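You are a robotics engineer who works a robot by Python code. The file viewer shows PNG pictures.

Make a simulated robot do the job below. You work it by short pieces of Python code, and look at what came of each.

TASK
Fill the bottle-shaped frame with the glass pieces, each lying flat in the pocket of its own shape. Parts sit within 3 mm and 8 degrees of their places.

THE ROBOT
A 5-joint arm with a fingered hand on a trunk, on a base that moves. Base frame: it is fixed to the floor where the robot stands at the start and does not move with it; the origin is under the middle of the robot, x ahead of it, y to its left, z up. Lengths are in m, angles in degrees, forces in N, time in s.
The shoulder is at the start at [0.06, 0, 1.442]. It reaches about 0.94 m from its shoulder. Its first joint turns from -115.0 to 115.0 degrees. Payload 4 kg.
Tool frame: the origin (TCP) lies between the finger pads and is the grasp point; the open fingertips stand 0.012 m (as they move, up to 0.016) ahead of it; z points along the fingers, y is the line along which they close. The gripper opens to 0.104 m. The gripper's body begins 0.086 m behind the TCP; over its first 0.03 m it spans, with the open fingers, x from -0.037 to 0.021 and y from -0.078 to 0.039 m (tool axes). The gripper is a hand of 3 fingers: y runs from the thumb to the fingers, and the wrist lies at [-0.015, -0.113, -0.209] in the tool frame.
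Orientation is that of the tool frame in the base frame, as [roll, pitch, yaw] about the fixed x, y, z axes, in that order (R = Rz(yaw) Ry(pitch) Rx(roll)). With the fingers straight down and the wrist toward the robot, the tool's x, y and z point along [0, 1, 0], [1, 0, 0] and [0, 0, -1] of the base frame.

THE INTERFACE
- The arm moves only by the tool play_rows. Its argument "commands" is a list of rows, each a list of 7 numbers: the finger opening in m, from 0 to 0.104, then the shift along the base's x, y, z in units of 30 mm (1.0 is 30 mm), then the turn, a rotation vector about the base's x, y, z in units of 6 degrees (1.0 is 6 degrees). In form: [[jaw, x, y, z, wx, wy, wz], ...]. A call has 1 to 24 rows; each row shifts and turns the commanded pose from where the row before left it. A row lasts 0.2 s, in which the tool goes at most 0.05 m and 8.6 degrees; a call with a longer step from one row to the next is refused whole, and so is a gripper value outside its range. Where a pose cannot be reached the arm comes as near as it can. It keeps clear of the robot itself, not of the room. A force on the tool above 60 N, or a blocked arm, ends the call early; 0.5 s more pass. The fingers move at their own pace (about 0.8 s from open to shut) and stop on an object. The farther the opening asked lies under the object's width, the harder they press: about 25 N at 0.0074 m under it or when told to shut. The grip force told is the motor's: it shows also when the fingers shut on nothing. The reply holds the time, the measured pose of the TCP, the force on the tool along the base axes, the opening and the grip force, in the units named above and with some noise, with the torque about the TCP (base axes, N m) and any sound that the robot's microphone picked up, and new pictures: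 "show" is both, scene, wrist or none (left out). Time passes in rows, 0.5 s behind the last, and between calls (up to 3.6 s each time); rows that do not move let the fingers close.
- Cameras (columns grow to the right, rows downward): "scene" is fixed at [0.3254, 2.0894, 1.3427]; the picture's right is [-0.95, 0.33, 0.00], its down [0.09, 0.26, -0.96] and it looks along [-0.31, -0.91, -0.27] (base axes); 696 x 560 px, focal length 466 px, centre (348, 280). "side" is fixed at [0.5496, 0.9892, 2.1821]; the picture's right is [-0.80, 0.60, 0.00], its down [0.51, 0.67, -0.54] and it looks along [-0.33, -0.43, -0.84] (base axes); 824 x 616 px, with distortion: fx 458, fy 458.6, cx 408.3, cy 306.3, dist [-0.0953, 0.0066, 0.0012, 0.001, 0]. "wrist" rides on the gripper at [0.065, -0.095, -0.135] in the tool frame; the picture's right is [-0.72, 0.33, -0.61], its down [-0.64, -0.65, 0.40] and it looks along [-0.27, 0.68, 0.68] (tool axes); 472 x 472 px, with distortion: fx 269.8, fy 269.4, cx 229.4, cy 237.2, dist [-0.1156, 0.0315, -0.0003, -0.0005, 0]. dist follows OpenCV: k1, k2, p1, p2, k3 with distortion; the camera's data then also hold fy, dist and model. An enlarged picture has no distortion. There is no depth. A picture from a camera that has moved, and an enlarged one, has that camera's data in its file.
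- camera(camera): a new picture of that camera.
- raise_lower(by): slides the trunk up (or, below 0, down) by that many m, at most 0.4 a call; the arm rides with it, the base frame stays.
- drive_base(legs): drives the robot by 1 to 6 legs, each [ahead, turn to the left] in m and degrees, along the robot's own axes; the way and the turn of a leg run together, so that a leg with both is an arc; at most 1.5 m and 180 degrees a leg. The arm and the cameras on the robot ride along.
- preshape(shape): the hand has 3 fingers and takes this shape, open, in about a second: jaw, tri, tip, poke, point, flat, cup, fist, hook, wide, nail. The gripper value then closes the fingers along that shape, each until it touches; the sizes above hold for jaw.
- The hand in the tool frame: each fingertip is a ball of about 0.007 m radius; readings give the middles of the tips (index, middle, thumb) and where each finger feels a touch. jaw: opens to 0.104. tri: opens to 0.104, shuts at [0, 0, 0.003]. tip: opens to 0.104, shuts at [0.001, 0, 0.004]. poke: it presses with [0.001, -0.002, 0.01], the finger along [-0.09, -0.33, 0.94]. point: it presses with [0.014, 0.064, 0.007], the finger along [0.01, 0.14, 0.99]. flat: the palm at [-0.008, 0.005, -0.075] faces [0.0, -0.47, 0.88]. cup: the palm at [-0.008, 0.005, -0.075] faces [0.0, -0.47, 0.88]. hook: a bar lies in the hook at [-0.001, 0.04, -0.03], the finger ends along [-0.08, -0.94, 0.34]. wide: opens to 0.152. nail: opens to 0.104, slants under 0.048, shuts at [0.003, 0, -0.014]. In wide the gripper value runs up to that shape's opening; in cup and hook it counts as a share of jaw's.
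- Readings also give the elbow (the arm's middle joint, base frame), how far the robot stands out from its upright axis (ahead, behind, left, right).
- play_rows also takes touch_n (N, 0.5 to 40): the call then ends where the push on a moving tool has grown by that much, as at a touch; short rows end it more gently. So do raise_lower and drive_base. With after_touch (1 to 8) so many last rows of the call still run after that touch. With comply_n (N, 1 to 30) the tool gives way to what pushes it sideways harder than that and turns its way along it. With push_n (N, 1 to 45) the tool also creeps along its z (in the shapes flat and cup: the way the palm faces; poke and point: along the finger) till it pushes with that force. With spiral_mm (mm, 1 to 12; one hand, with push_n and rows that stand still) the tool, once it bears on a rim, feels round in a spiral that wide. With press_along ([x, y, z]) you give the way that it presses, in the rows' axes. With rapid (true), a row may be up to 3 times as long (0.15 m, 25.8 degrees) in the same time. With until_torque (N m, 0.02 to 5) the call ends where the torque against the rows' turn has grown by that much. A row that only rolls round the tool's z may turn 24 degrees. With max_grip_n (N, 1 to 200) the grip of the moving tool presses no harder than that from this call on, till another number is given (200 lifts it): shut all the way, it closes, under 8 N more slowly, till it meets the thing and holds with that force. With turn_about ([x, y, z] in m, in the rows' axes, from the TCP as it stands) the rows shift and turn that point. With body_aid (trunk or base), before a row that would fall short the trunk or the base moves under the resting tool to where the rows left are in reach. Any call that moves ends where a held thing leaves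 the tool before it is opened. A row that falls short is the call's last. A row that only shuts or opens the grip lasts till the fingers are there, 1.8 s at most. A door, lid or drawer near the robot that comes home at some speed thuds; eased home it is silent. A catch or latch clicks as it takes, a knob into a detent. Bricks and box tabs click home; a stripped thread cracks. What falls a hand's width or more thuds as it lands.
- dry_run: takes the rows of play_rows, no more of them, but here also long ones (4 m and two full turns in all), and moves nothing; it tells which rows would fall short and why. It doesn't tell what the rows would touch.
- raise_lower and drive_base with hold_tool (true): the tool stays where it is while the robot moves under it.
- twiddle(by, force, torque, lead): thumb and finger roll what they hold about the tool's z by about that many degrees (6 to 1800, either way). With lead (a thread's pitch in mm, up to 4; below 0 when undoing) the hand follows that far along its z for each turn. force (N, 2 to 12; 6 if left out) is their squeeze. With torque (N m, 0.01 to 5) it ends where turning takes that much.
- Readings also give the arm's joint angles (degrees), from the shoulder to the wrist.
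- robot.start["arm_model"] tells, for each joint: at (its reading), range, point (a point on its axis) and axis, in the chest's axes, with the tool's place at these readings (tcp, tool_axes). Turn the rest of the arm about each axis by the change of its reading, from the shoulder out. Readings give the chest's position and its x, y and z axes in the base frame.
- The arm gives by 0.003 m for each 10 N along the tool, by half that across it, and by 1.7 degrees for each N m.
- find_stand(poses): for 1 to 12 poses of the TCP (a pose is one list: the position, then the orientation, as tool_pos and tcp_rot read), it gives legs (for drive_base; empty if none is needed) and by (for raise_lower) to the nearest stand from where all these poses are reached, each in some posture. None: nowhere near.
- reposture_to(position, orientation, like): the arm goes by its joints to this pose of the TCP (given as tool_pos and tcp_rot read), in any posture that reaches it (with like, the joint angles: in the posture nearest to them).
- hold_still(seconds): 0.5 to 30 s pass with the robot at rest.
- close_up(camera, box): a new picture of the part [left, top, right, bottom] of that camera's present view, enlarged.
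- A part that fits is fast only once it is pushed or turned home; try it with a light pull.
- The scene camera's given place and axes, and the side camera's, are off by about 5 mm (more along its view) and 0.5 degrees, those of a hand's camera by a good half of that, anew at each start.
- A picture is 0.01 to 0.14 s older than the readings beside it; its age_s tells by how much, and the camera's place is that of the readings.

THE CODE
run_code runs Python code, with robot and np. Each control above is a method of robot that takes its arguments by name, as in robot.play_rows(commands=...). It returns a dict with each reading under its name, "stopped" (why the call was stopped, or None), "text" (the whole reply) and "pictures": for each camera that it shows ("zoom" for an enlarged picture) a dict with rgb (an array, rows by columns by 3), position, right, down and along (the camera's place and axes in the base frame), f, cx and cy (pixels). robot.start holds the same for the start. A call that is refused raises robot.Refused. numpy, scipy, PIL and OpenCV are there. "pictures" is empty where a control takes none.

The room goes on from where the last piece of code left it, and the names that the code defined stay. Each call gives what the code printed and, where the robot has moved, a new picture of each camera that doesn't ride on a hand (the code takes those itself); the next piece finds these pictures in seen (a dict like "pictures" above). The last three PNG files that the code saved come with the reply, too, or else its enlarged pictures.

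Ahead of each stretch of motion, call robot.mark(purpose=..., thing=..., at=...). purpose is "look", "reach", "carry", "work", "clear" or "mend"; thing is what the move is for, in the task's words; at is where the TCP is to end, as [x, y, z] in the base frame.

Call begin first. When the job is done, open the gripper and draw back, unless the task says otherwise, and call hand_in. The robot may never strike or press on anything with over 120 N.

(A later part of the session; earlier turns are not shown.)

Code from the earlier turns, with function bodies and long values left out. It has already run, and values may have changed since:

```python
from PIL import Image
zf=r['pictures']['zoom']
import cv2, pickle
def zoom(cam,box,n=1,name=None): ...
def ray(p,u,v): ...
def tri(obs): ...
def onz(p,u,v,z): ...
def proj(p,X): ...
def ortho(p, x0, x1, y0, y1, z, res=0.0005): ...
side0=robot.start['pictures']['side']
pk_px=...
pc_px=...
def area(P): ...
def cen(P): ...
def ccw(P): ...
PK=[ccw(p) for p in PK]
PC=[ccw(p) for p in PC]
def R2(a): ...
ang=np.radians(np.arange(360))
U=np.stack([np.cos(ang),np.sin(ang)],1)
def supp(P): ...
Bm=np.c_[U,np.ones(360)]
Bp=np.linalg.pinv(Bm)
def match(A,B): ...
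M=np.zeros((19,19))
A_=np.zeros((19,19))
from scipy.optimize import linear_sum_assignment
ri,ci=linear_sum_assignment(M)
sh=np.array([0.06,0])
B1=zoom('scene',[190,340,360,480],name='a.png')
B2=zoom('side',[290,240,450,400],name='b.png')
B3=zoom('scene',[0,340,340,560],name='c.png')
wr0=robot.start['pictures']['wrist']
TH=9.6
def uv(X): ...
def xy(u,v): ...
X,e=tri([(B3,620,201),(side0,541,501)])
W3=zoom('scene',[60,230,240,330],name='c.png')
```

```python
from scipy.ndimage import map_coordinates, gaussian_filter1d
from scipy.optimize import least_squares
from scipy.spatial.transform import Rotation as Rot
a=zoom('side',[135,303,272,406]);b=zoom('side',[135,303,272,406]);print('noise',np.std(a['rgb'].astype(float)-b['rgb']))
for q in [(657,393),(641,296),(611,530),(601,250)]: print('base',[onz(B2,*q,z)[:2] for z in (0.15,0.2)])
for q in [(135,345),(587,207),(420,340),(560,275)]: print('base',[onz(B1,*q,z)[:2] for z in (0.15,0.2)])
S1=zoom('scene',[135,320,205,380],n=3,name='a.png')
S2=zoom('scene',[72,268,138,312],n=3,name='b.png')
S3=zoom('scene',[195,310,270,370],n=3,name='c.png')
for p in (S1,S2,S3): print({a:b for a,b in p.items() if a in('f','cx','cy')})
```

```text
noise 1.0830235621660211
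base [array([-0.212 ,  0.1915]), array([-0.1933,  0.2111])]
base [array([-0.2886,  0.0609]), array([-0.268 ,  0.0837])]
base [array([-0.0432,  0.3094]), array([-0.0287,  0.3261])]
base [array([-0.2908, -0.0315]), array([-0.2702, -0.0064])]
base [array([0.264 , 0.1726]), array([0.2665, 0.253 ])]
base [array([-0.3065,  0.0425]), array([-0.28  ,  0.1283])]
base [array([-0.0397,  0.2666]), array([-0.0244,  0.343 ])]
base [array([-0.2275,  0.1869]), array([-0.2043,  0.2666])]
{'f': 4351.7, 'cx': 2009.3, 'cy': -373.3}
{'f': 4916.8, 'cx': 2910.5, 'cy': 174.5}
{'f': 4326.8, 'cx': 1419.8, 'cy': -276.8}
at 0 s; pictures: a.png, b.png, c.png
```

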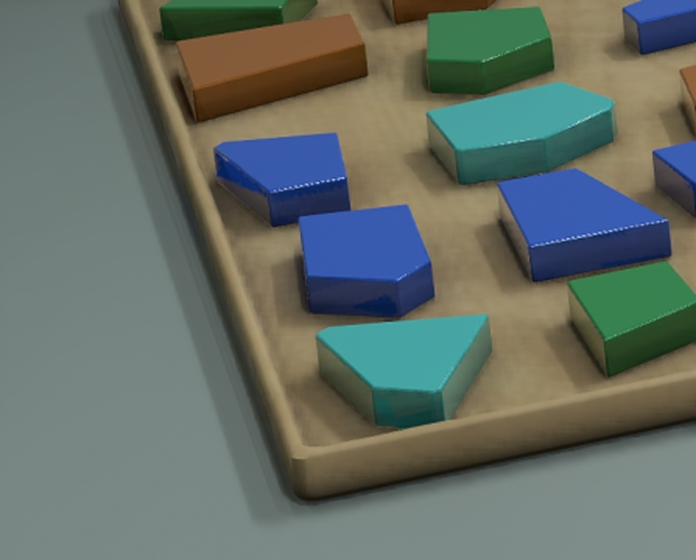

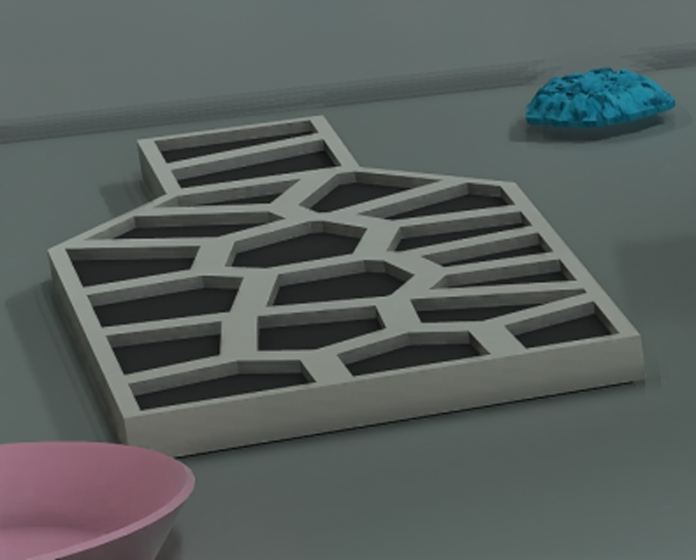

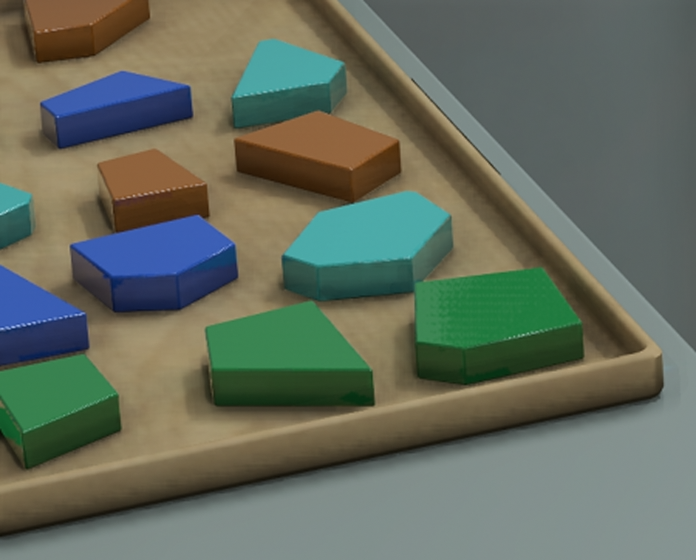

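```python
def hgt(p,top,bot,z):
    X=onz(p,*top,z);o,d=ray(p,*bot);t=np.linalg.norm((X-o)[:2])/np.linalg.norm(d[:2]);return z-(o+d*t)[2]
print('piece',hgt(S1,(530,245),(533,280),.786),hgt(S3,(211,367),(215,405),.786),hgt(S3,(351,168),(353,201),.786),'tray rim',hgt(S1,(305,457),(309,500),.783))
print('frame',hgt(S2,(640,335),(645,379),.784),'pocket',hgt(S2,(412,331),(413,345),.784),hgt(S2,(238,360),(240,374),.784))
def boxfor(cam0,X,w=137):
    c=proj(cam0,X)[0];H,W=cam0['rgb'].shape[:2];h=w*H/W
    l=min(max(c[0]-w/2,0),W-w);t=min(max(c[1]-h/2,0),H-h)
    return [int(l),int(t),int(l+w),int(t+h)]
def edgepts(p,A,B,win=4.0,n=None,sig=0.8,trim=0.15,pol=None,chan=None):
    # A,B 3D ends; returns image points of the strongest edge near projected segment
    a,b=proj(p,np.array([A,B]));L=np.linalg.norm(b-a)
    n=n or max(int(L*(1-2*trim)/2),3)
    t=np.linspace(trim,1-trim,n);c=proj(p,A+t[:,None]*(B-A))
    d=(b-a)/L;nn=np.array([-d[1],d[0]])
    s=np.arange(-win-3,win+3.01,0.25)
    im=p.get('_f')
    if im is None: im=p['_f']=cv2.GaussianBlur(p['rgb'].astype(np.float32),(0,0),0.6)
    prof=0
    for o in(-1,0,1):
        Q=c[:,None,:]+s[None,:,None]*nn+o*d
        prof=prof+cv2.remap(im,Q[...,0].astype(np.float32),Q[...,1].astype(np.float32),cv2.INTER_CUBIC)/3
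    g=gaussian_filter1d(prof,sig*4,axis=1,order=1)*4
    return c,nn,s,prof,g
def fit_poly(p,P,z,win=4,inner=True,it=2):
    P=P.copy()
    for _ in range(it):
        lines=[]
        for k in range(len(P)):
            A=np.r_[P[k],z];B=np.r_[P[(k+1)%len(P)],z]
            c,nn,s,prof,g=edgepts(p,A,B,win)
            cc=proj(p,np.r_[cen(P),z])[0]
            if (c.mean(0)-cc)@nn<0: nn=-nn;prof=prof[:,::-1];g=-g[:,::-1]
            m=np.abs(s)<=win
            if inner:
                col=np.median(prof[:,:4].reshape(-1,3),0)
                dist=np.linalg.norm(prof-col,axis=2);gg=gaussian_filter1d(dist,3,axis=1,order=1)
            else: gg=g.sum(2)
            gg=np.where(m,gg,-1e9)
            off=s[gg.argmax(1)]
            t=np.linspace(-1,1,len(off))
            if np.linalg.norm(B-A)>0.012:
                r=least_squares(lambda w:off-w[0]-w[1]*t,[np.median(off),0],loss='cauchy',f_scale=0.3).x
            else: r=[np.median(off),0]
            q0=c[0]+nn*(r[0]-r[1]);q1=c[-1]+nn*(r[0]+r[1])
            X0=onz(p,*q0,z)[:2];X1=onz(p,*q1,z)[:2]
            lines.append(np.cross(np.r_[X0,1],np.r_[X1,1]))
        for k in range(len(P)):
            h=np.cross(lines[k-1],lines[k]);P[k]=h[:2]/h[2]
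        win=max(win*0.6,2)
    return P
ZF=0.784;ZP=0.786
F=zoom('side',[135,303,272,406],n=6)
PK1=[fit_poly(F,P,ZF,inner=False) for P in PK]
ZPC=[zoom('side',boxfor(side0,np.r_[cen(P),ZP]),n=3) for P in PC]
def tile(p,P,z,half=70,sc=3,extra=()):
    c=proj(p,np.r_[cen(P),z])[0];Mx=np.array([[sc,0,sc*(half-c[0])],[0,sc,sc*(half-c[1])]])
    im=cv2.warpAffine(p['rgb'],Mx,(2*half*sc,2*half*sc),flags=cv2.INTER_CUBIC)
    for q in proj(p,np.c_[P,np.full(len(P),z)]):
        cv2.circle(im,tuple(np.round((Mx@np.r_[q,1])*16).astype(int)),32,(255,0,0),-1,cv2.LINE_AA,4)
    return im
def sheet(ims,nc,name):
    h,w=ims[0].shape[:2];nr=-(-len(ims)//nc);S=np.zeros((nr*h,nc*w,3),np.uint8)
    for i,im in enumerate(ims): S[i//nc*h:(i//nc+1)*h,i%nc*w:(i%nc+1)*w]=im
    Image.fromarray(S).save(name)
PC1=[]
for p,P in zip(ZPC,PC):
    try: PC1.append(fit_poly(p,P,ZP,win=3))
    except Exception as ex: print(ex);PC1.append(P)
ts=[tile(p,P,ZP,half=80,sc=2) for p,P in zip(ZPC,PC1)]
for i,t in enumerate(ts): cv2.putText(t,str(i),(5,20),0,0.7,(255,255,255),2)
sheet(ts,5,'a.png')
ts=[tile(F,P,ZF,half=70,sc=2) for P in PK1]
for i,t in enumerate(ts): cv2.putText(t,str(i),(5,20),0,0.7,(255,255,0),2)
sheet(ts,5,'b.png')
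```

```text
piece 0.01192115927096804 0.012900455184373771 0.012331875378997492 tray rim 0.013371729111431363
frame 0.017415229965723422 pocket 0.005505791794652715 0.005454202657485752
at 0 s; pictures: a.png, b.png
```

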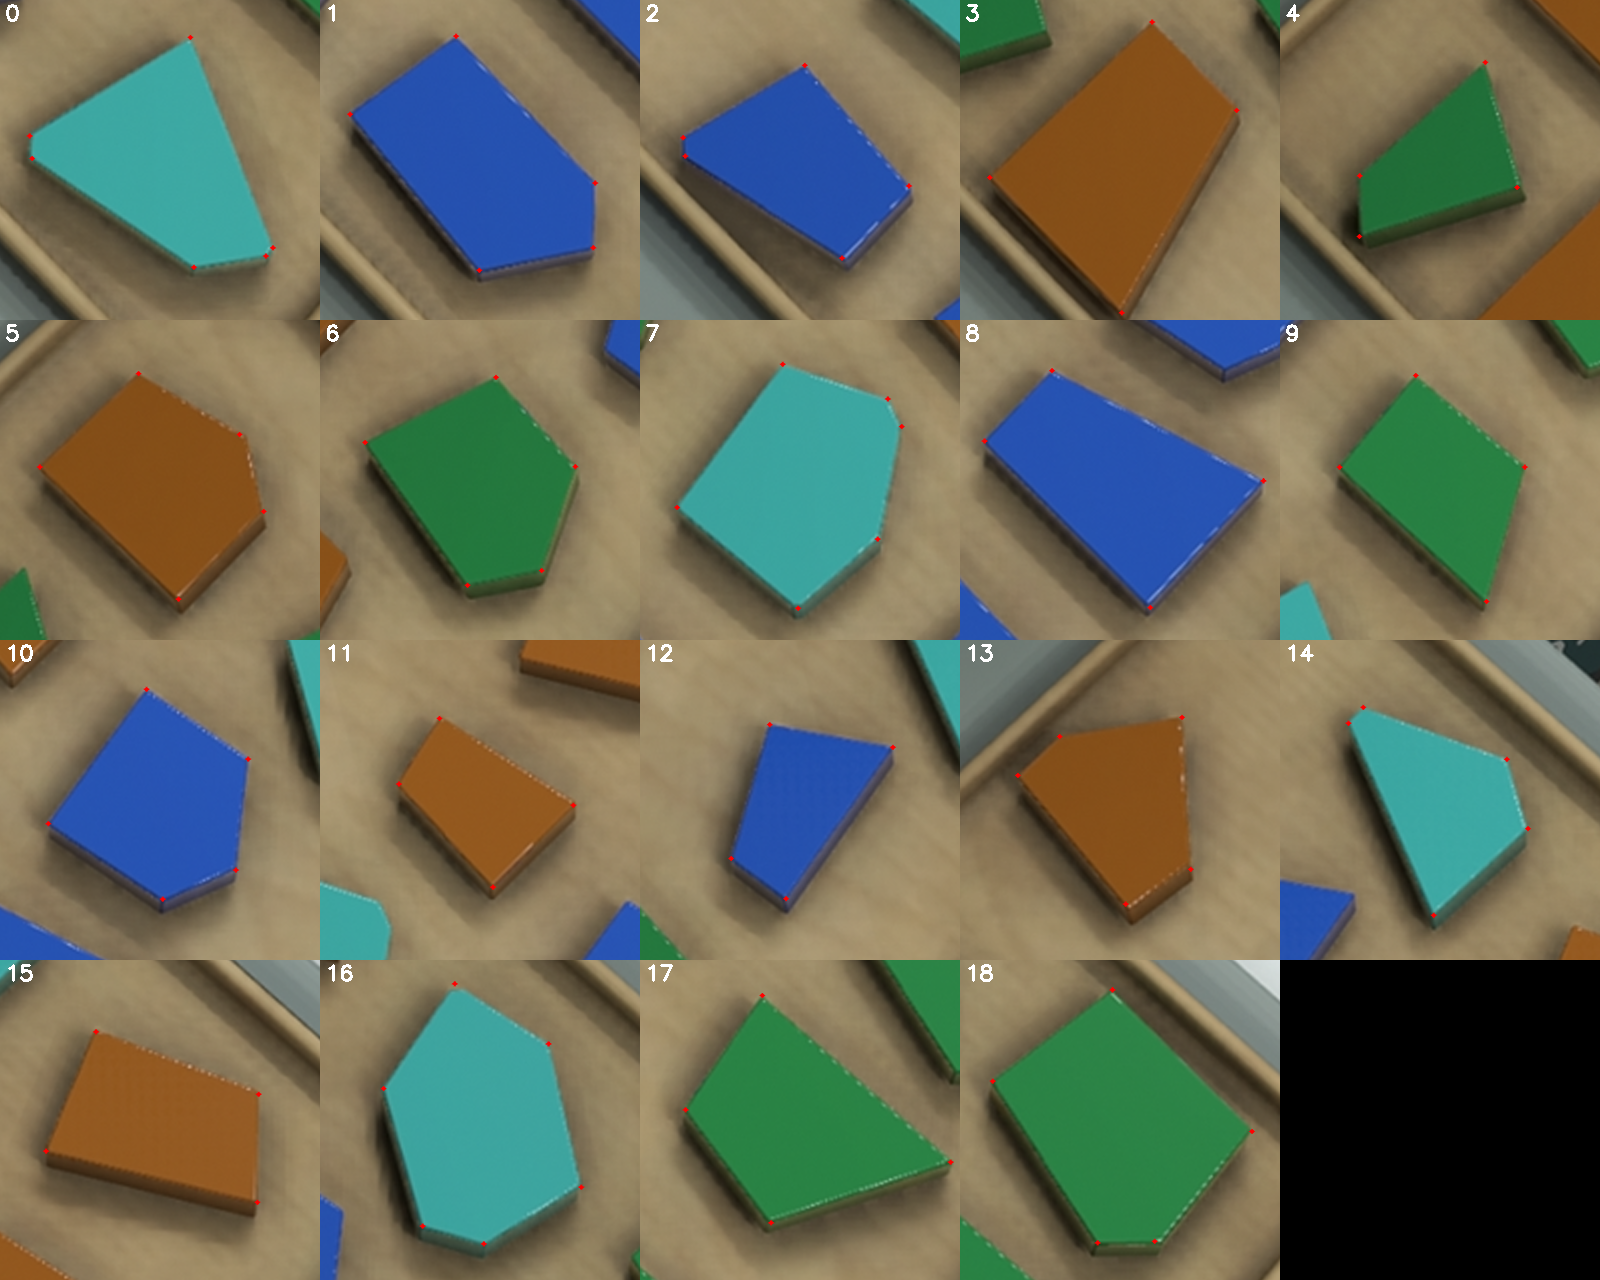

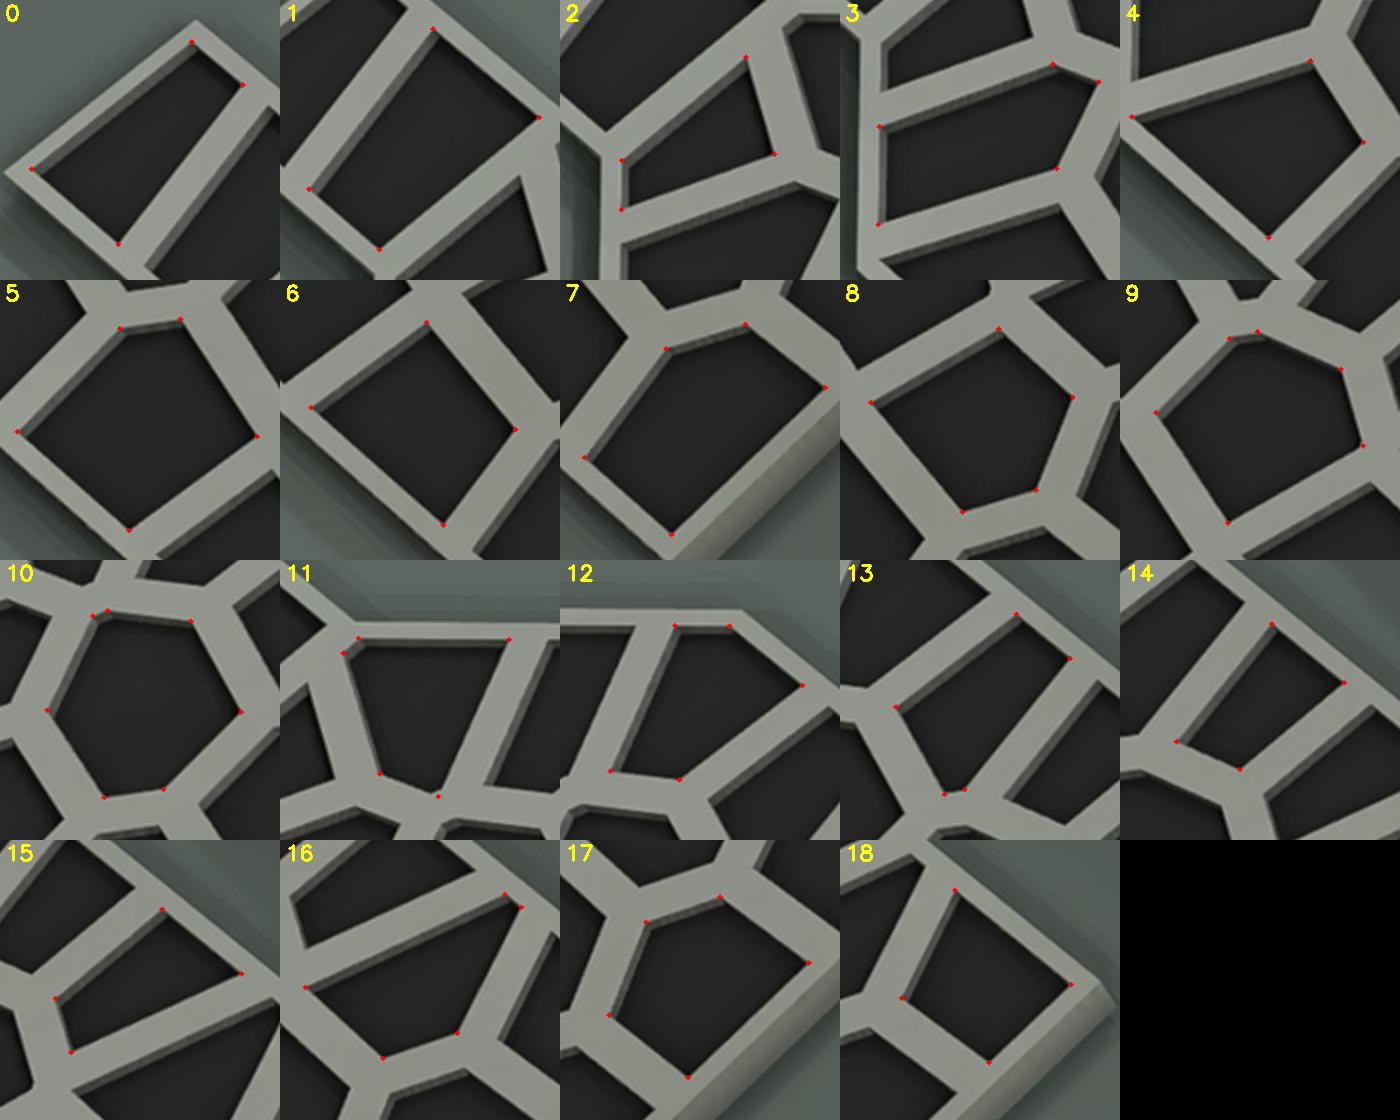

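```python
asg=dict(zip(ri.tolist(),ci.tolist()))
def edges(P):
    E=np.roll(P,-1,0)-P;L=np.linalg.norm(E,axis=1);T=E/L[:,None];N=np.c_[T[:,1],-T[:,0]];return T,N,L
def fitpp(A,B,a0):
    ca,cb=cen(A),cen(B);_,Na,La=edges(A);_,Nb,Lb=edges(B)
    pairs=[]
    for k in range(len(A)):
        n=R2(a0)@Na[k];j=(Nb@n).argmax()
        if Nb[j]@n>np.cos(np.radians(8)) and La[k]>0.012: pairs.append((k,j))
    def res(w):
        Q=(A-ca)@R2(w[0]).T+cb+w[1:3]*1e-3;r=[]
        for k,j in pairs:
            for t in(.15,.85):
                q=Q[k]*(1-t)+Q[(k+1)%len(A)]*t;r.append((B[j]-q)@Nb[j]*1e3-w[3])
        return np.array(r)
    s=least_squares(res,[a0,0,0,1.]);return s.x,res(s.x)
FIT={}
for i in range(19):
    j=asg[i];w,r=fitpp(PC1[i],PK1[j],A_[i,j]);FIT[i]=w
    print(i,j,w,'rms %.2f'%r.std(),uv(cen(PC1[i])),uv(cen(PK1[j])))
am=robot.start['arm_model'];JI=[0,1,3,5,6]
AX=np.array(am['axis'])[JI];AX/=np.linalg.norm(AX,axis=1)[:,None];PT=np.array(am['point'])[JI];Q0=np.array(am['at'])[JI];RNG=np.array(am['range'])[JI]
TCP0=np.array(am['tcp']);TR0=Rot.from_matrix(np.array(am['tool_axes']).T).as_matrix()
def fk0(q,pts=False):
    R=np.eye(3);t=np.zeros(3);P=[]
    for k in range(5):
        P.append(R@PT[k]+t)
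        Rk=Rot.from_rotvec(AX[k]*np.radians(q[k]-Q0[k])).as_matrix()
        t=t+R@(PT[k]-Rk@PT[k]);R=R@Rk
    return (R@TCP0+t,R@TR0,P) if pts else (R@TCP0+t,R@TR0)
for q in([0,0,0,0,0],[0,90,0,0,0],[0,60,40,43,0]):
    p,R,P=fk0(q,True);print(q,p,'\n',R,'\n',np.array(P))
print(TR0.T@AX[4], TR0.T@(PT[3]-TCP0))
```

```text
0 11 [-30.077   -0.0569  -0.0392   1.0539] rms 0.11 [0.5273 0.734 ] [ 0.6683 -0.2384]
1 3 [69.5461  0.0033  0.0113  1.1875] rms 0.11 [0.526  0.6456] [ 0.7325 -0.2125]
2 13 [95.4202 -0.1315 -0.109   1.3029] rms 0.19 [0.5369 0.5609] [ 0.6365 -0.1499]
3 1 [-173.8975    0.0324    0.0847    1.1066] rms 0.18 [0.5292 0.4488] [ 0.7042 -0.304 ]
4 2 [ 7.7089  0.0358 -0.1162  1.1844] rms 0.31 [0.5294 0.3871] [ 0.7151 -0.2539]
5 7 [95.094  -0.0161 -0.1051  1.3108] rms 0.48 [0.4617 0.3839] [0.7228 0.0308]
6 8 [ 8.2522 -0.0289  0.0384  1.1834] rms 0.12 [0.4595 0.4708] [ 0.69   -0.0272]
7 9 [75.4659  0.0259 -0.0817  1.081 ] rms 0.18 [0.4633 0.5577] [ 0.6805 -0.0901]
8 0 [-83.5782   0.0125  -0.0915   1.036 ] rms 0.21 [0.4631 0.6471] [ 0.7144 -0.356 ]
9 18 [-175.8129    0.0623    0.1497    1.1415] rms 0.09 [0.4602 0.7278] [0.6076 0.0171]
10 17 [178.8883   0.0463  -0.0398   1.1594] rms 0.13 [0.4061 0.6294] [0.6594 0.024 ]
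11 14 [97.1922  0.0278  0.0631  1.3881] rms 0.26 [0.3945 0.5603] [ 0.6252 -0.1094]
12 15 [-26.6827   0.0771  -0.0902   1.027 ] rms 0.07 [0.3873 0.471 ] [ 0.6213 -0.0677]
13 12 [-46.8904  -0.044    0.0088   1.1083] rms 0.50 [0.3774 0.3657] [ 0.638 -0.199]
14 16 [-83.4942   0.0682   0.0992   1.0133] rms 0.07 [0.3247 0.4767] [ 0.6319 -0.0283]
15 6 [-23.2669  -0.0163  -0.0736   1.3173] rms 0.20 [0.3321 0.5569] [ 0.7402 -0.0294]
16 10 [26.0514 -0.0135 -0.0074  1.1747] rms 0.15 [0.3402 0.6487] [ 0.6936 -0.1586]
17 4 [-175.96     -0.2347    0.2417    1.1796] rms 0.18 [0.3893 0.7264] [ 0.7527 -0.1633]
18 5 [-170.2646    0.0975    0.0653    1.3579] rms 0.30 [0.3241 0.7318] [ 0.7397 -0.0972]
[0, 0, 0, 0, 0] [0.0954 0.0145 0.9295] 
 [[ 0.0001 -0.7986  0.6018]
 [ 1.     -0.0001 -0.0003]
 [ 0.0003  0.6018  0.7986]] 
 [[ 0.06   -0.0003 -0.0999]
 [ 0.06   -0.0003  0.0001]
 [ 0.0974 -0.0004  0.3396]
 [ 0.0601 -0.0005  0.6942]
 [ 0.0601 -0.0005  0.7641]]
[0, 90, 0, 0, 0] [ 0.9894  0.0148 -0.0353] 
 [[ 0.      0.6018  0.7986]
 [ 1.     -0.0001  0.0001]
 [ 0.0001  0.7986 -0.6018]] 
 [[ 0.06   -0.0003 -0.0999]
 [ 0.06   -0.0003  0.0001]
 [ 0.3995 -0.0003 -0.0373]
 [ 0.7541 -0.0003  0.    ]
 [ 0.824  -0.0003  0.    ]]
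[0, 60, 40, 43, 0] [ 0.8419  0.0148 -0.0966] 
 [[-0.0001  1.     -0.    ]
 [ 1.      0.0001  0.0001]
 [ 0.0001 -0.     -1.    ]] 
 [[ 0.06   -0.0003 -0.0999]
 [ 0.06   -0.0003  0.0001]
 [ 0.3727 -0.0004  0.1374]
 [ 0.7284 -0.0004  0.1126]
 [ 0.7705 -0.0003  0.0568]]
[0.     0.6018 0.7986] [-0.0151 -0.1135 -0.2092]
at 0 s; pictures: none, as the robot has not moved
```

```python
RIM=ccw(np.array([onz(side0,*proj(side0,[0.52-r*.0005,0.90-c*.0005,0.786])[0],0.783)[:2] for c,r in [(70,196),(958,43),(1046,573),(160,722)]]))
def sdist(P,Q):
    # signed distance of points Q to convex ccw polygon P, and the outward direction
    Q=np.atleast_2d(Q);T,N,L=edges(P);D=Q[:,None,:]-P[None];t=np.clip((D*T).sum(2),0,L);V=D-t[...,None]*T
    d=np.linalg.norm(V,axis=2);k=d.argmin(1);ii=np.arange(len(Q));dn=(D*N).sum(2).max(1)
    return np.where(dn>0,d[ii,k],dn),V[ii,k]/np.maximum(d[ii,k],1e-9)[:,None]
RB=0.007
def contact(P,O,e):
    # balls start far out along e from points O; returns s of the first touch and normals
    s=np.full(len(O),0.07)
    for _ in range(25):
        d,n=sdist(P,O+s[:,None]*e);s=s-(d-RB)
    return s,n
ALS=np.arange(0,180,3);DS=np.arange(-12,12.1,1)*1e-3
def grasps(i,PCs):
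    P=PCs[i];c=cen(P);out=[]
    for al in ALS:
        e=R2(al)[:,0];f=R2(al)[:,1];O=c+DS[:,None]*f
        s1,n1=contact(P,O,e);s2,n2=contact(P,O,-e)
        B1=O+s1[:,None]*e;B2=O-s2[:,None]*e
        c1=B1-RB*n1;c2=B2-RB*n2;ln=c1-c2;ln/=np.linalg.norm(ln,axis=1)[:,None]
        a=np.degrees(np.arccos(np.clip(np.minimum.reduce([n1@e,-n2@e,(n1*ln).sum(1),-(n2*ln).sum(1)]),-1,1)))
        vm=np.minimum(np.linalg.norm(c1[:,None]-P,axis=2).min(1),np.linalg.norm(c2[:,None]-P,axis=2).min(1))
        off=np.abs(ln[:,0]*(c-c1)[:,1]-ln[:,1]*(c-c1)[:,0])
        cl=np.full((len(O),20),1.)
        for Bq in(B1,B2):
            cl[:,19]=np.minimum(cl[:,19],-sdist(RIM,Bq)[0]-RB)
            for j in range(19):
                if j!=i and np.linalg.norm(cen(PCs[j])-c)<0.13: cl[:,j]=np.minimum(cl[:,j],sdist(PCs[j],Bq)[0]-RB)
        for k in range(len(O)):
            if a[k]<26 and vm[k]>0.003 and off[k]<0.009: out.append(dict(al=al,d=DS[k],a=a[k],vm=vm[k],off=off[k],cl=cl[k],B1=B1[k],B2=B2[k],w=s1[k]+s2[k]-2*RB))
    return out
GR=[grasps(i,PC1) for i in range(19)]
def gcost(g): return (g['a']/18)**2*1.0+(g['off']/0.005)**2*0.7+max(0,0.007-g['vm'])/0.003
for i in range(19):
    print('piece',i,'pocket',asg[i],'rot %.0f'%FIT[i][0])
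    rows={}
    for g in GR[i]:
        if g['cl'][19]<0.003: continue
        b=int(((g['al']+FIT[i][0]-TH+90)%180-90)//15)
        cst=gcost(g)+max(0,0.004-g['cl'].min())/0.002
        if b not in rows or cst<rows[b][0]: rows[b]=(cst,g)
    for b in sorted(rows):
        cst,g=rows[b]
        if cst<3.2: print('   dir %4.0f cost %.1f ang %.0f off %.1f vm %.0f w %.0f clear %.1f (%d)'%((g['al']+FIT[i][0]-TH+90)%180-90,cst,g['a'],g['off']*1e3,g['vm']*1e3,g['w']*1e3,g['cl'].min()*1e3,g['cl'].argmin()))
```

```text
piece 0 pocket 11 rot -30
   dir  -34 cost 2.6 ang 22 off 4.9 vm 19 w 33 clear 3.0 (19)
   dir   29 cost 2.5 ang 15 off 6.3 vm 5 w 50 clear 10.0 (19)
   dir   35 cost 1.3 ang 15 off 4.3 vm 7 w 49 clear 9.0 (19)
piece 1 pocket 3 rot 70
   dir  -45 cost 0.8 ang 14 off 2.5 vm 7 w 55 clear 10.1 (19)
   dir  -42 cost 0.7 ang 15 off 0.5 vm 7 w 55 clear 13.2 (19)
   dir   60 cost 0.6 ang 11 off 0.8 vm 22 w 34 clear 3.5 (19)
   dir   66 cost 0.4 ang 2 off 0.8 vm 20 w 34 clear 3.3 (19)
   dir   78 cost 1.8 ang 18 off 3.8 vm 18 w 35 clear 3.1 (19)
piece 2 pocket 13 rot 95
   dir   -1 cost 0.3 ang 9 off 1.0 vm 8 w 46 clear 13.7 (1)
   dir    2 cost 0.5 ang 13 off 0.0 vm 8 w 46 clear 13.8 (1)
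piece 3 pocket 1 rot -174
   dir  -75 cost 0.2 ang 9 off 0.0 vm 24 w 43 clear 9.6 (4)
   dir  -72 cost 0.5 ang 12 off 0.0 vm 22 w 43 clear 10.4 (4)
piece 4 pocket 2 rot 8
   dir  -89 cost 2.1 ang 26 off 0.5 vm 11 w 27 clear 11.2 (3)
   dir   82 cost 0.7 ang 15 off 0.3 vm 15 w 26 clear 13.4 (3)
piece 5 pocket 7 rot 95
   dir  -80 cost 0.2 ang 7 off 0.3 vm 8 w 41 clear 10.6 (4)
   dir  -74 cost 0.5 ang 12 off 0.3 vm 11 w 42 clear 12.0 (4)
   dir   -2 cost 0.4 ang 11 off 0.1 vm 13 w 55 clear 12.0 (19)
   dir    7 cost 0.0 ang 2 off 0.1 vm 12 w 54 clear 12.1 (19)
   dir   16 cost 0.6 ang 13 off 1.1 vm 8 w 55 clear 12.2 (19)
   dir   73 cost 2.2 ang 25 off 2.3 vm 7 w 44 clear 7.7 (4)
   dir   79 cost 1.9 ang 17 off 5.3 vm 6 w 42 clear 9.8 (4)
piece 6 pocket 8 rot 8
   dir  -76 cost 1.8 ang 24 off 0.2 vm 9 w 50 clear 20.2 (5)
   dir   -1 cost 0.1 ang 6 off 0.3 vm 11 w 40 clear 7.8 (3)
   dir    2 cost 0.0 ang 3 off 0.3 vm 13 w 40 clear 8.1 (3)
   dir   17 cost 1.6 ang 23 off 0.4 vm 13 w 42 clear 11.3 (3)
   dir   59 cost 2.8 ang 24 off 0.0 vm 4 w 53 clear 28.6 (5)
   dir   71 cost 0.2 ang 9 off 0.0 vm 9 w 51 clear 25.4 (5)
   dir   77 cost 0.8 ang 15 off 2.1 vm 7 w 51 clear 23.5 (5)
piece 7 pocket 9 rot 75
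   dir  -87 cost 0.5 ang 13 off 0.3 vm 11 w 53 clear 17.1 (11)
   dir  -15 cost 0.6 ang 10 off 3.2 vm 7 w 46 clear 18.8 (8)
   dir  -12 cost 0.9 ang 8 off 5.2 vm 7 w 46 clear 18.8 (8)
   dir    6 cost 0.5 ang 12 off 1.5 vm 8 w 45 clear 23.0 (6)
   dir   60 cost 2.9 ang 22 off 3.4 vm 4 w 58 clear 12.2 (11)
   dir   69 cost 1.7 ang 13 off 1.6 vm 4 w 55 clear 12.0 (11)
   dir   90 cost 0.4 ang 11 off 0.2 vm 9 w 53 clear 16.2 (11)
piece 8 pocket 0 rot -84
   dir  -75 cost 0.3 ang 9 off 0.0 vm 24 w 34 clear 7.6 (10)
   dir  -72 cost 0.6 ang 13 off 0.0 vm 23 w 34 clear 7.7 (10)
   dir   -0 cost 0.7 ang 9 off 3.1 vm 6 w 59 clear 18.2 (7)
   dir    6 cost 0.0 ang 1 off 0.1 vm 8 w 59 clear 18.3 (7)
   dir   18 cost 0.7 ang 15 off 0.1 vm 9 w 60 clear 18.4 (9)
piece 9 pocket 18 rot -176
   dir  -77 cost 1.0 ang 18 off 0.4 vm 12 w 42 clear 18.6 (8)
   dir  -71 cost 0.5 ang 13 off 0.4 vm 9 w 42 clear 18.7 (8)
   dir   -2 cost 0.7 ang 15 off 0.0 vm 10 w 31 clear 12.9 (0)
   dir    7 cost 0.0 ang 2 off 0.1 vm 14 w 31 clear 14.2 (0)
   dir   16 cost 0.5 ang 13 off 0.2 vm 18 w 31 clear 15.7 (0)
piece 10 pocket 17 rot 179
   dir  -77 cost 1.8 ang 24 off 1.3 vm 7 w 42 clear 16.9 (11)
   dir  -71 cost 0.8 ang 16 off 0.3 vm 9 w 42 clear 16.0 (16)
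   dir   -2 cost 0.6 ang 14 off 0.1 vm 8 w 44 clear 8.9 (8)
   dir    7 cost 0.0 ang 2 off 0.1 vm 13 w 43 clear 8.4 (8)
   dir   16 cost 0.4 ang 11 off 0.1 vm 11 w 44 clear 7.9 (8)
   dir   73 cost 1.9 ang 25 off 0.0 vm 8 w 45 clear 15.6 (11)
   dir   79 cost 1.0 ang 17 off 2.0 vm 7 w 44 clear 16.3 (11)
piece 11 pocket 14 rot 97
   dir  -80 cost 0.2 ang 8 off 0.1 vm 18 w 26 clear 10.9 (7)
   dir  -74 cost 0.7 ang 15 off 0.2 vm 16 w 26 clear 11.0 (7)
   dir   13 cost 0.2 ang 8 off 0.2 vm 10 w 40 clear 14.5 (10)
   dir   16 cost 0.3 ang 10 off 0.2 vm 8 w 40 clear 14.3 (10)
   dir   88 cost 2.1 ang 26 off 0.8 vm 14 w 27 clear 11.3 (7)
piece 12 pocket 15 rot -27
   dir  -87 cost 1.8 ang 24 off 0.2 vm 19 w 27 clear 23.3 (14)
   dir  -15 cost 1.8 ang 24 off 1.6 vm 7 w 45 clear 14.4 (6)
   dir   -6 cost 0.6 ang 13 off 0.5 vm 8 w 44 clear 14.9 (6)
   dir    3 cost 2.5 ang 25 off 3.6 vm 6 w 43 clear 15.3 (6)
   dir   75 cost 1.6 ang 23 off 0.1 vm 13 w 27 clear 28.9 (14)
   dir   84 cost 0.3 ang 10 off 0.2 vm 16 w 26 clear 26.1 (14)
piece 13 pocket 12 rot -47
   dir  -71 cost 1.1 ang 19 off 0.1 vm 18 w 36 clear 18.9 (19)
   dir   13 cost 0.9 ang 15 off 1.8 vm 7 w 50 clear 4.2 (19)
   dir   16 cost 0.7 ang 12 off 2.8 vm 10 w 49 clear 3.9 (19)
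piece 14 pocket 16 rot -83
   dir    6 cost 1.4 ang 4 off 1.3 vm 3 w 56 clear 14.5 (15)
   dir   60 cost 1.0 ang 18 off 1.3 vm 9 w 35 clear 4.1 (19)
   dir   66 cost 0.8 ang 9 off 3.5 vm 10 w 35 clear 3.6 (19)
   dir   78 cost 3.1 ang 15 off 8.7 vm 10 w 34 clear 3.3 (19)
piece 15 pocket 6 rot -23
   dir  -81 cost 0.4 ang 11 off 0.2 vm 12 w 52 clear 13.9 (19)
   dir  -75 cost 1.1 ang 19 off 0.2 vm 9 w 52 clear 11.3 (19)
   dir   -3 cost 0.4 ang 11 off 0.5 vm 21 w 32 clear 10.6 (19)
   dir    3 cost 0.1 ang 5 off 0.5 vm 23 w 32 clear 11.5 (19)
   dir   15 cost 1.5 ang 22 off 0.4 vm 18 w 33 clear 13.4 (19)
   dir   87 cost 1.8 ang 24 off 0.1 vm 10 w 53 clear 19.4 (19)
piece 16 pocket 10 rot 26
   dir  -77 cost 1.7 ang 23 off 0.5 vm 12 w 55 clear 13.4 (18)
   dir  -68 cost 0.6 ang 14 off 0.5 vm 8 w 54 clear 10.5 (18)
   dir  -59 cost 3.1 ang 25 off 3.5 vm 4 w 54 clear 9.2 (18)
   dir  -17 cost 0.5 ang 13 off 0.2 vm 9 w 45 clear 14.5 (10)
   dir   -8 cost 0.0 ang 2 off 0.2 vm 14 w 44 clear 11.5 (10)
   dir    1 cost 0.6 ang 14 off 0.2 vm 11 w 45 clear 8.5 (10)
   dir   43 cost 1.3 ang 10 off 2.9 vm 5 w 58 clear 7.0 (19)
   dir   49 cost 0.7 ang 15 off 0.9 vm 7 w 59 clear 8.0 (19)
piece 17 pocket 4 rot -176
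   dir   -3 cost 0.2 ang 9 off 0.3 vm 15 w 40 clear 10.0 (18)
   dir    0 cost 0.1 ang 6 off 0.3 vm 13 w 40 clear 10.4 (18)
   dir   84 cost 1.2 ang 19 off 0.2 vm 13 w 49 clear 19.9 (19)
piece 18 pocket 5 rot -170
   dir  -87 cost 0.1 ang 6 off 0.4 vm 15 w 54 clear 9.5 (19)
   dir  -75 cost 1.1 ang 19 off 0.5 vm 12 w 56 clear 9.4 (19)
   dir   66 cost 3.0 ang 25 off 5.9 vm 7 w 58 clear 12.1 (19)
   dir   87 cost 0.6 ang 14 off 0.4 vm 11 w 55 clear 9.6 (19)
at 0 s; pictures: none, as the robot has not moved
```

```python
for k in range(4):
    r=robot.camera(camera='wrist');p=r['pictures']['wrist'];print(p['position'],p['along'],p['right'],[k for k in r if k!='pictures'])
WV=np.array([-0.0151,-0.1135,-0.2092]);AV=np.array([0,0.6018,0.7986])
L1=np.hypot(0.0374,0.3395);L2=np.hypot(0.0373,0.3546);O1=np.degrees(np.arctan2(0.0374,0.3395));O2=-np.degrees(np.arctan2(0.0373,0.3546))
RD=np.array([[0,1,0],[1,0,0],[0,0,-1.]])
def Rz(a): return Rot.from_euler('z',a,degrees=True).as_matrix()
def Ry(a): return Rot.from_euler('y',a,degrees=True).as_matrix()
def Rx(a): return Rot.from_euler('x',a,degrees=True).as_matrix()
def Rtool(psi,tau): return Rz(psi)@RD@Ry(tau)
def wrap(a): return (a+180)%360-180
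def shoulder(b): return np.array([b[0]+0.06*np.cos(np.radians(b[2])),b[1]+0.06*np.sin(np.radians(b[2])),b[3]])
def ik(p,R,b):
    # b = x,y,heading,chest z ; returns joints, and the angle by which the roll axis leaves the arm's plane
    W=p+R@WV-shoulder(b);az=np.degrees(np.arctan2(W[1],W[0]));rr=np.hypot(W[0],W[1]);d=np.linalg.norm(W)
    c=(d*d-L1*L1-L2*L2)/(2*L1*L2)
    if abs(c)>1: return None,None
    be=np.arccos(c);a1=np.arctan2(rr,W[2])-np.arctan2(L2*np.sin(be),L1+L2*np.cos(be))
    q2=np.degrees(a1)-O1;q4=np.degrees(be)+O1-O2
    Rl=Rz(-az)@R;a=Rl@AV;pit=np.degrees(np.arctan2(a[0],a[2]))%360
    xl=Ry(-pit)@Rl[:,0]
    q7=np.degrees(np.arctan2(-xl[0],xl[1]))
    return np.array([-wrap(az-b[2]),q2,q4,pit-q2-q4,q7]),np.degrees(np.arcsin(a[1]))
def fk(q,b):
    p,R=fk0(q);return Rz(b[2])@p+np.array([b[0],b[1],b[3]]),Rz(b[2])@R
b0=np.array([0,0,0,1.4415]);q=np.array([-30,50,60,40,35.]);print(ik(*fk(q,b0),b0));q=np.array([30,50,60,100,-165.]);print(ik(*fk(q,b0),b0))
for tau in(-30,0,30): R=Rtool(0,tau);print(tau,R[:,2],np.degrees(np.arctan2((R@AV)[1],(R@AV)[0])),R@np.array([0.065,-0.095,-0.135]))
print('box',[tri([(W3,*a),(zf,*b)]) for a,b in [((328,255),(663,152)),((338,321),(676,216)),((443,309),(797,127))]])
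print('box top',[uv(onz(zf,*q,0.845)) for q in [(549,66),(663,152),(775,60),(793,27),(660,-10)]])
```

```text
[0.0282 0.1572 1.0302] [ 0.5639  0.7763 -0.2816] [ 0.6996 -0.2679  0.6624] ['stopped', 'text', 'taken']
[0.0282 0.1572 1.0302] [ 0.5639  0.7763 -0.2816] [ 0.6996 -0.2679  0.6624] ['stopped', 'text', 'taken']
[0.0282 0.1572 1.0302] [ 0.5639  0.7763 -0.2816] [ 0.6996 -0.2679  0.6624] ['stopped', 'text', 'taken']
[0.0282 0.1572 1.0302] [ 0.5639  0.7763 -0.2816] [ 0.6996 -0.2679  0.6624] ['stopped', 'text', 'taken']
(array([-29.9734,  49.9553,  60.0558,  39.9841,  34.9768]), np.float64(0.02164045072049099))
(array([  30.0253,   50.0565,   59.8954,  100.0553, -165.0339]), np.float64(-0.003877760260476705))
-30 [ 0.    -0.5   -0.866] -33.5646506974013 [-0.095   0.1238  0.0844]
0 [ 0.  0. -1.] 0.0 [-0.095  0.065  0.135]
30 [ 0.     0.5   -0.866] 33.5646506974013 [-0.095  -0.0112  0.1494]
box [(array([0.5103, 0.0379, 0.8456]), [0.0053, 0.0053]), (array([0.5164, 0.0361, 0.7694]), [0.0027, 0.0027]), (array([0.4103, 0.0205, 0.768 ]), [0.004, 0.004])]
box top [array([ 0.5174, -0.1648]), array([ 0.5041, -0.0483]), array([ 0.4045, -0.053 ]), array([ 0.3784, -0.0662]), array([ 0.4246, -0.1617])]
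at 0 s; pictures: none, as the robot has not moved
```

```python
LOG=[]
def keep(r):
    global last
    last=r;LOG.append({k:v for k,v in r.items() if k!='pictures'});return r
robot.mark(purpose='reach',thing='first glass piece',at=[0.349,0.714,0.82])
r=keep(robot.preshape(shape='tip'));print(r['text'])
H1=zoom('scene',[215,200,285,275],name='a.png');H2=zoom('side',[335,245,415,325],name='b.png')
w=robot.camera(camera='wrist')['pictures']['wrist'];Image.fromarray(cv2.resize(w['rgb'],None,fx=2,fy=2,interpolation=cv2.INTER_CUBIC)).save('c.png');print(w['position'],w['along'])
```

```text
time_s: 0.9
tool_pos: [0.1385, 0.2739, 0.9557]
tcp_rot: [151.5, -2.7, 159.5]
force: [-0.2, -0.7, 0.4]
wrist_torque: [0.01, -0.01, -0.01]
width: 0.1028
grip_force: 0.0
shape: tip
fingertips: [[0.001, 0.0561, 0.0031], [-0.009, -0.004, -0.0422], [-0.0004, -0.0593, 0.0022]]
joint angles: [-70.6, 100.2, 0.0, 129.0, 0.0, -114.7, 2.8]
elbow: [0.1671, 0.3045, 1.3459]
trunk travel left (down, up): [-0.955, 0.035]
robot x, y, heading: [-0.0004, 0.0019, 0.2]
stands out: [0.286, 0.286, 0.391, 0.326]
chest position: [0.0013, 0.0005, 1.4415]
chest axes: [[1.0, 0.0, 0.0], [0.0, 1.0, -0.0002], [0.0, 0.0002, 1.0]]
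[0.0282 0.1572 1.0302] [ 0.564   0.7763 -0.2816]
at 1 s; pictures: scene, side, a.png, b.png, c.png
```

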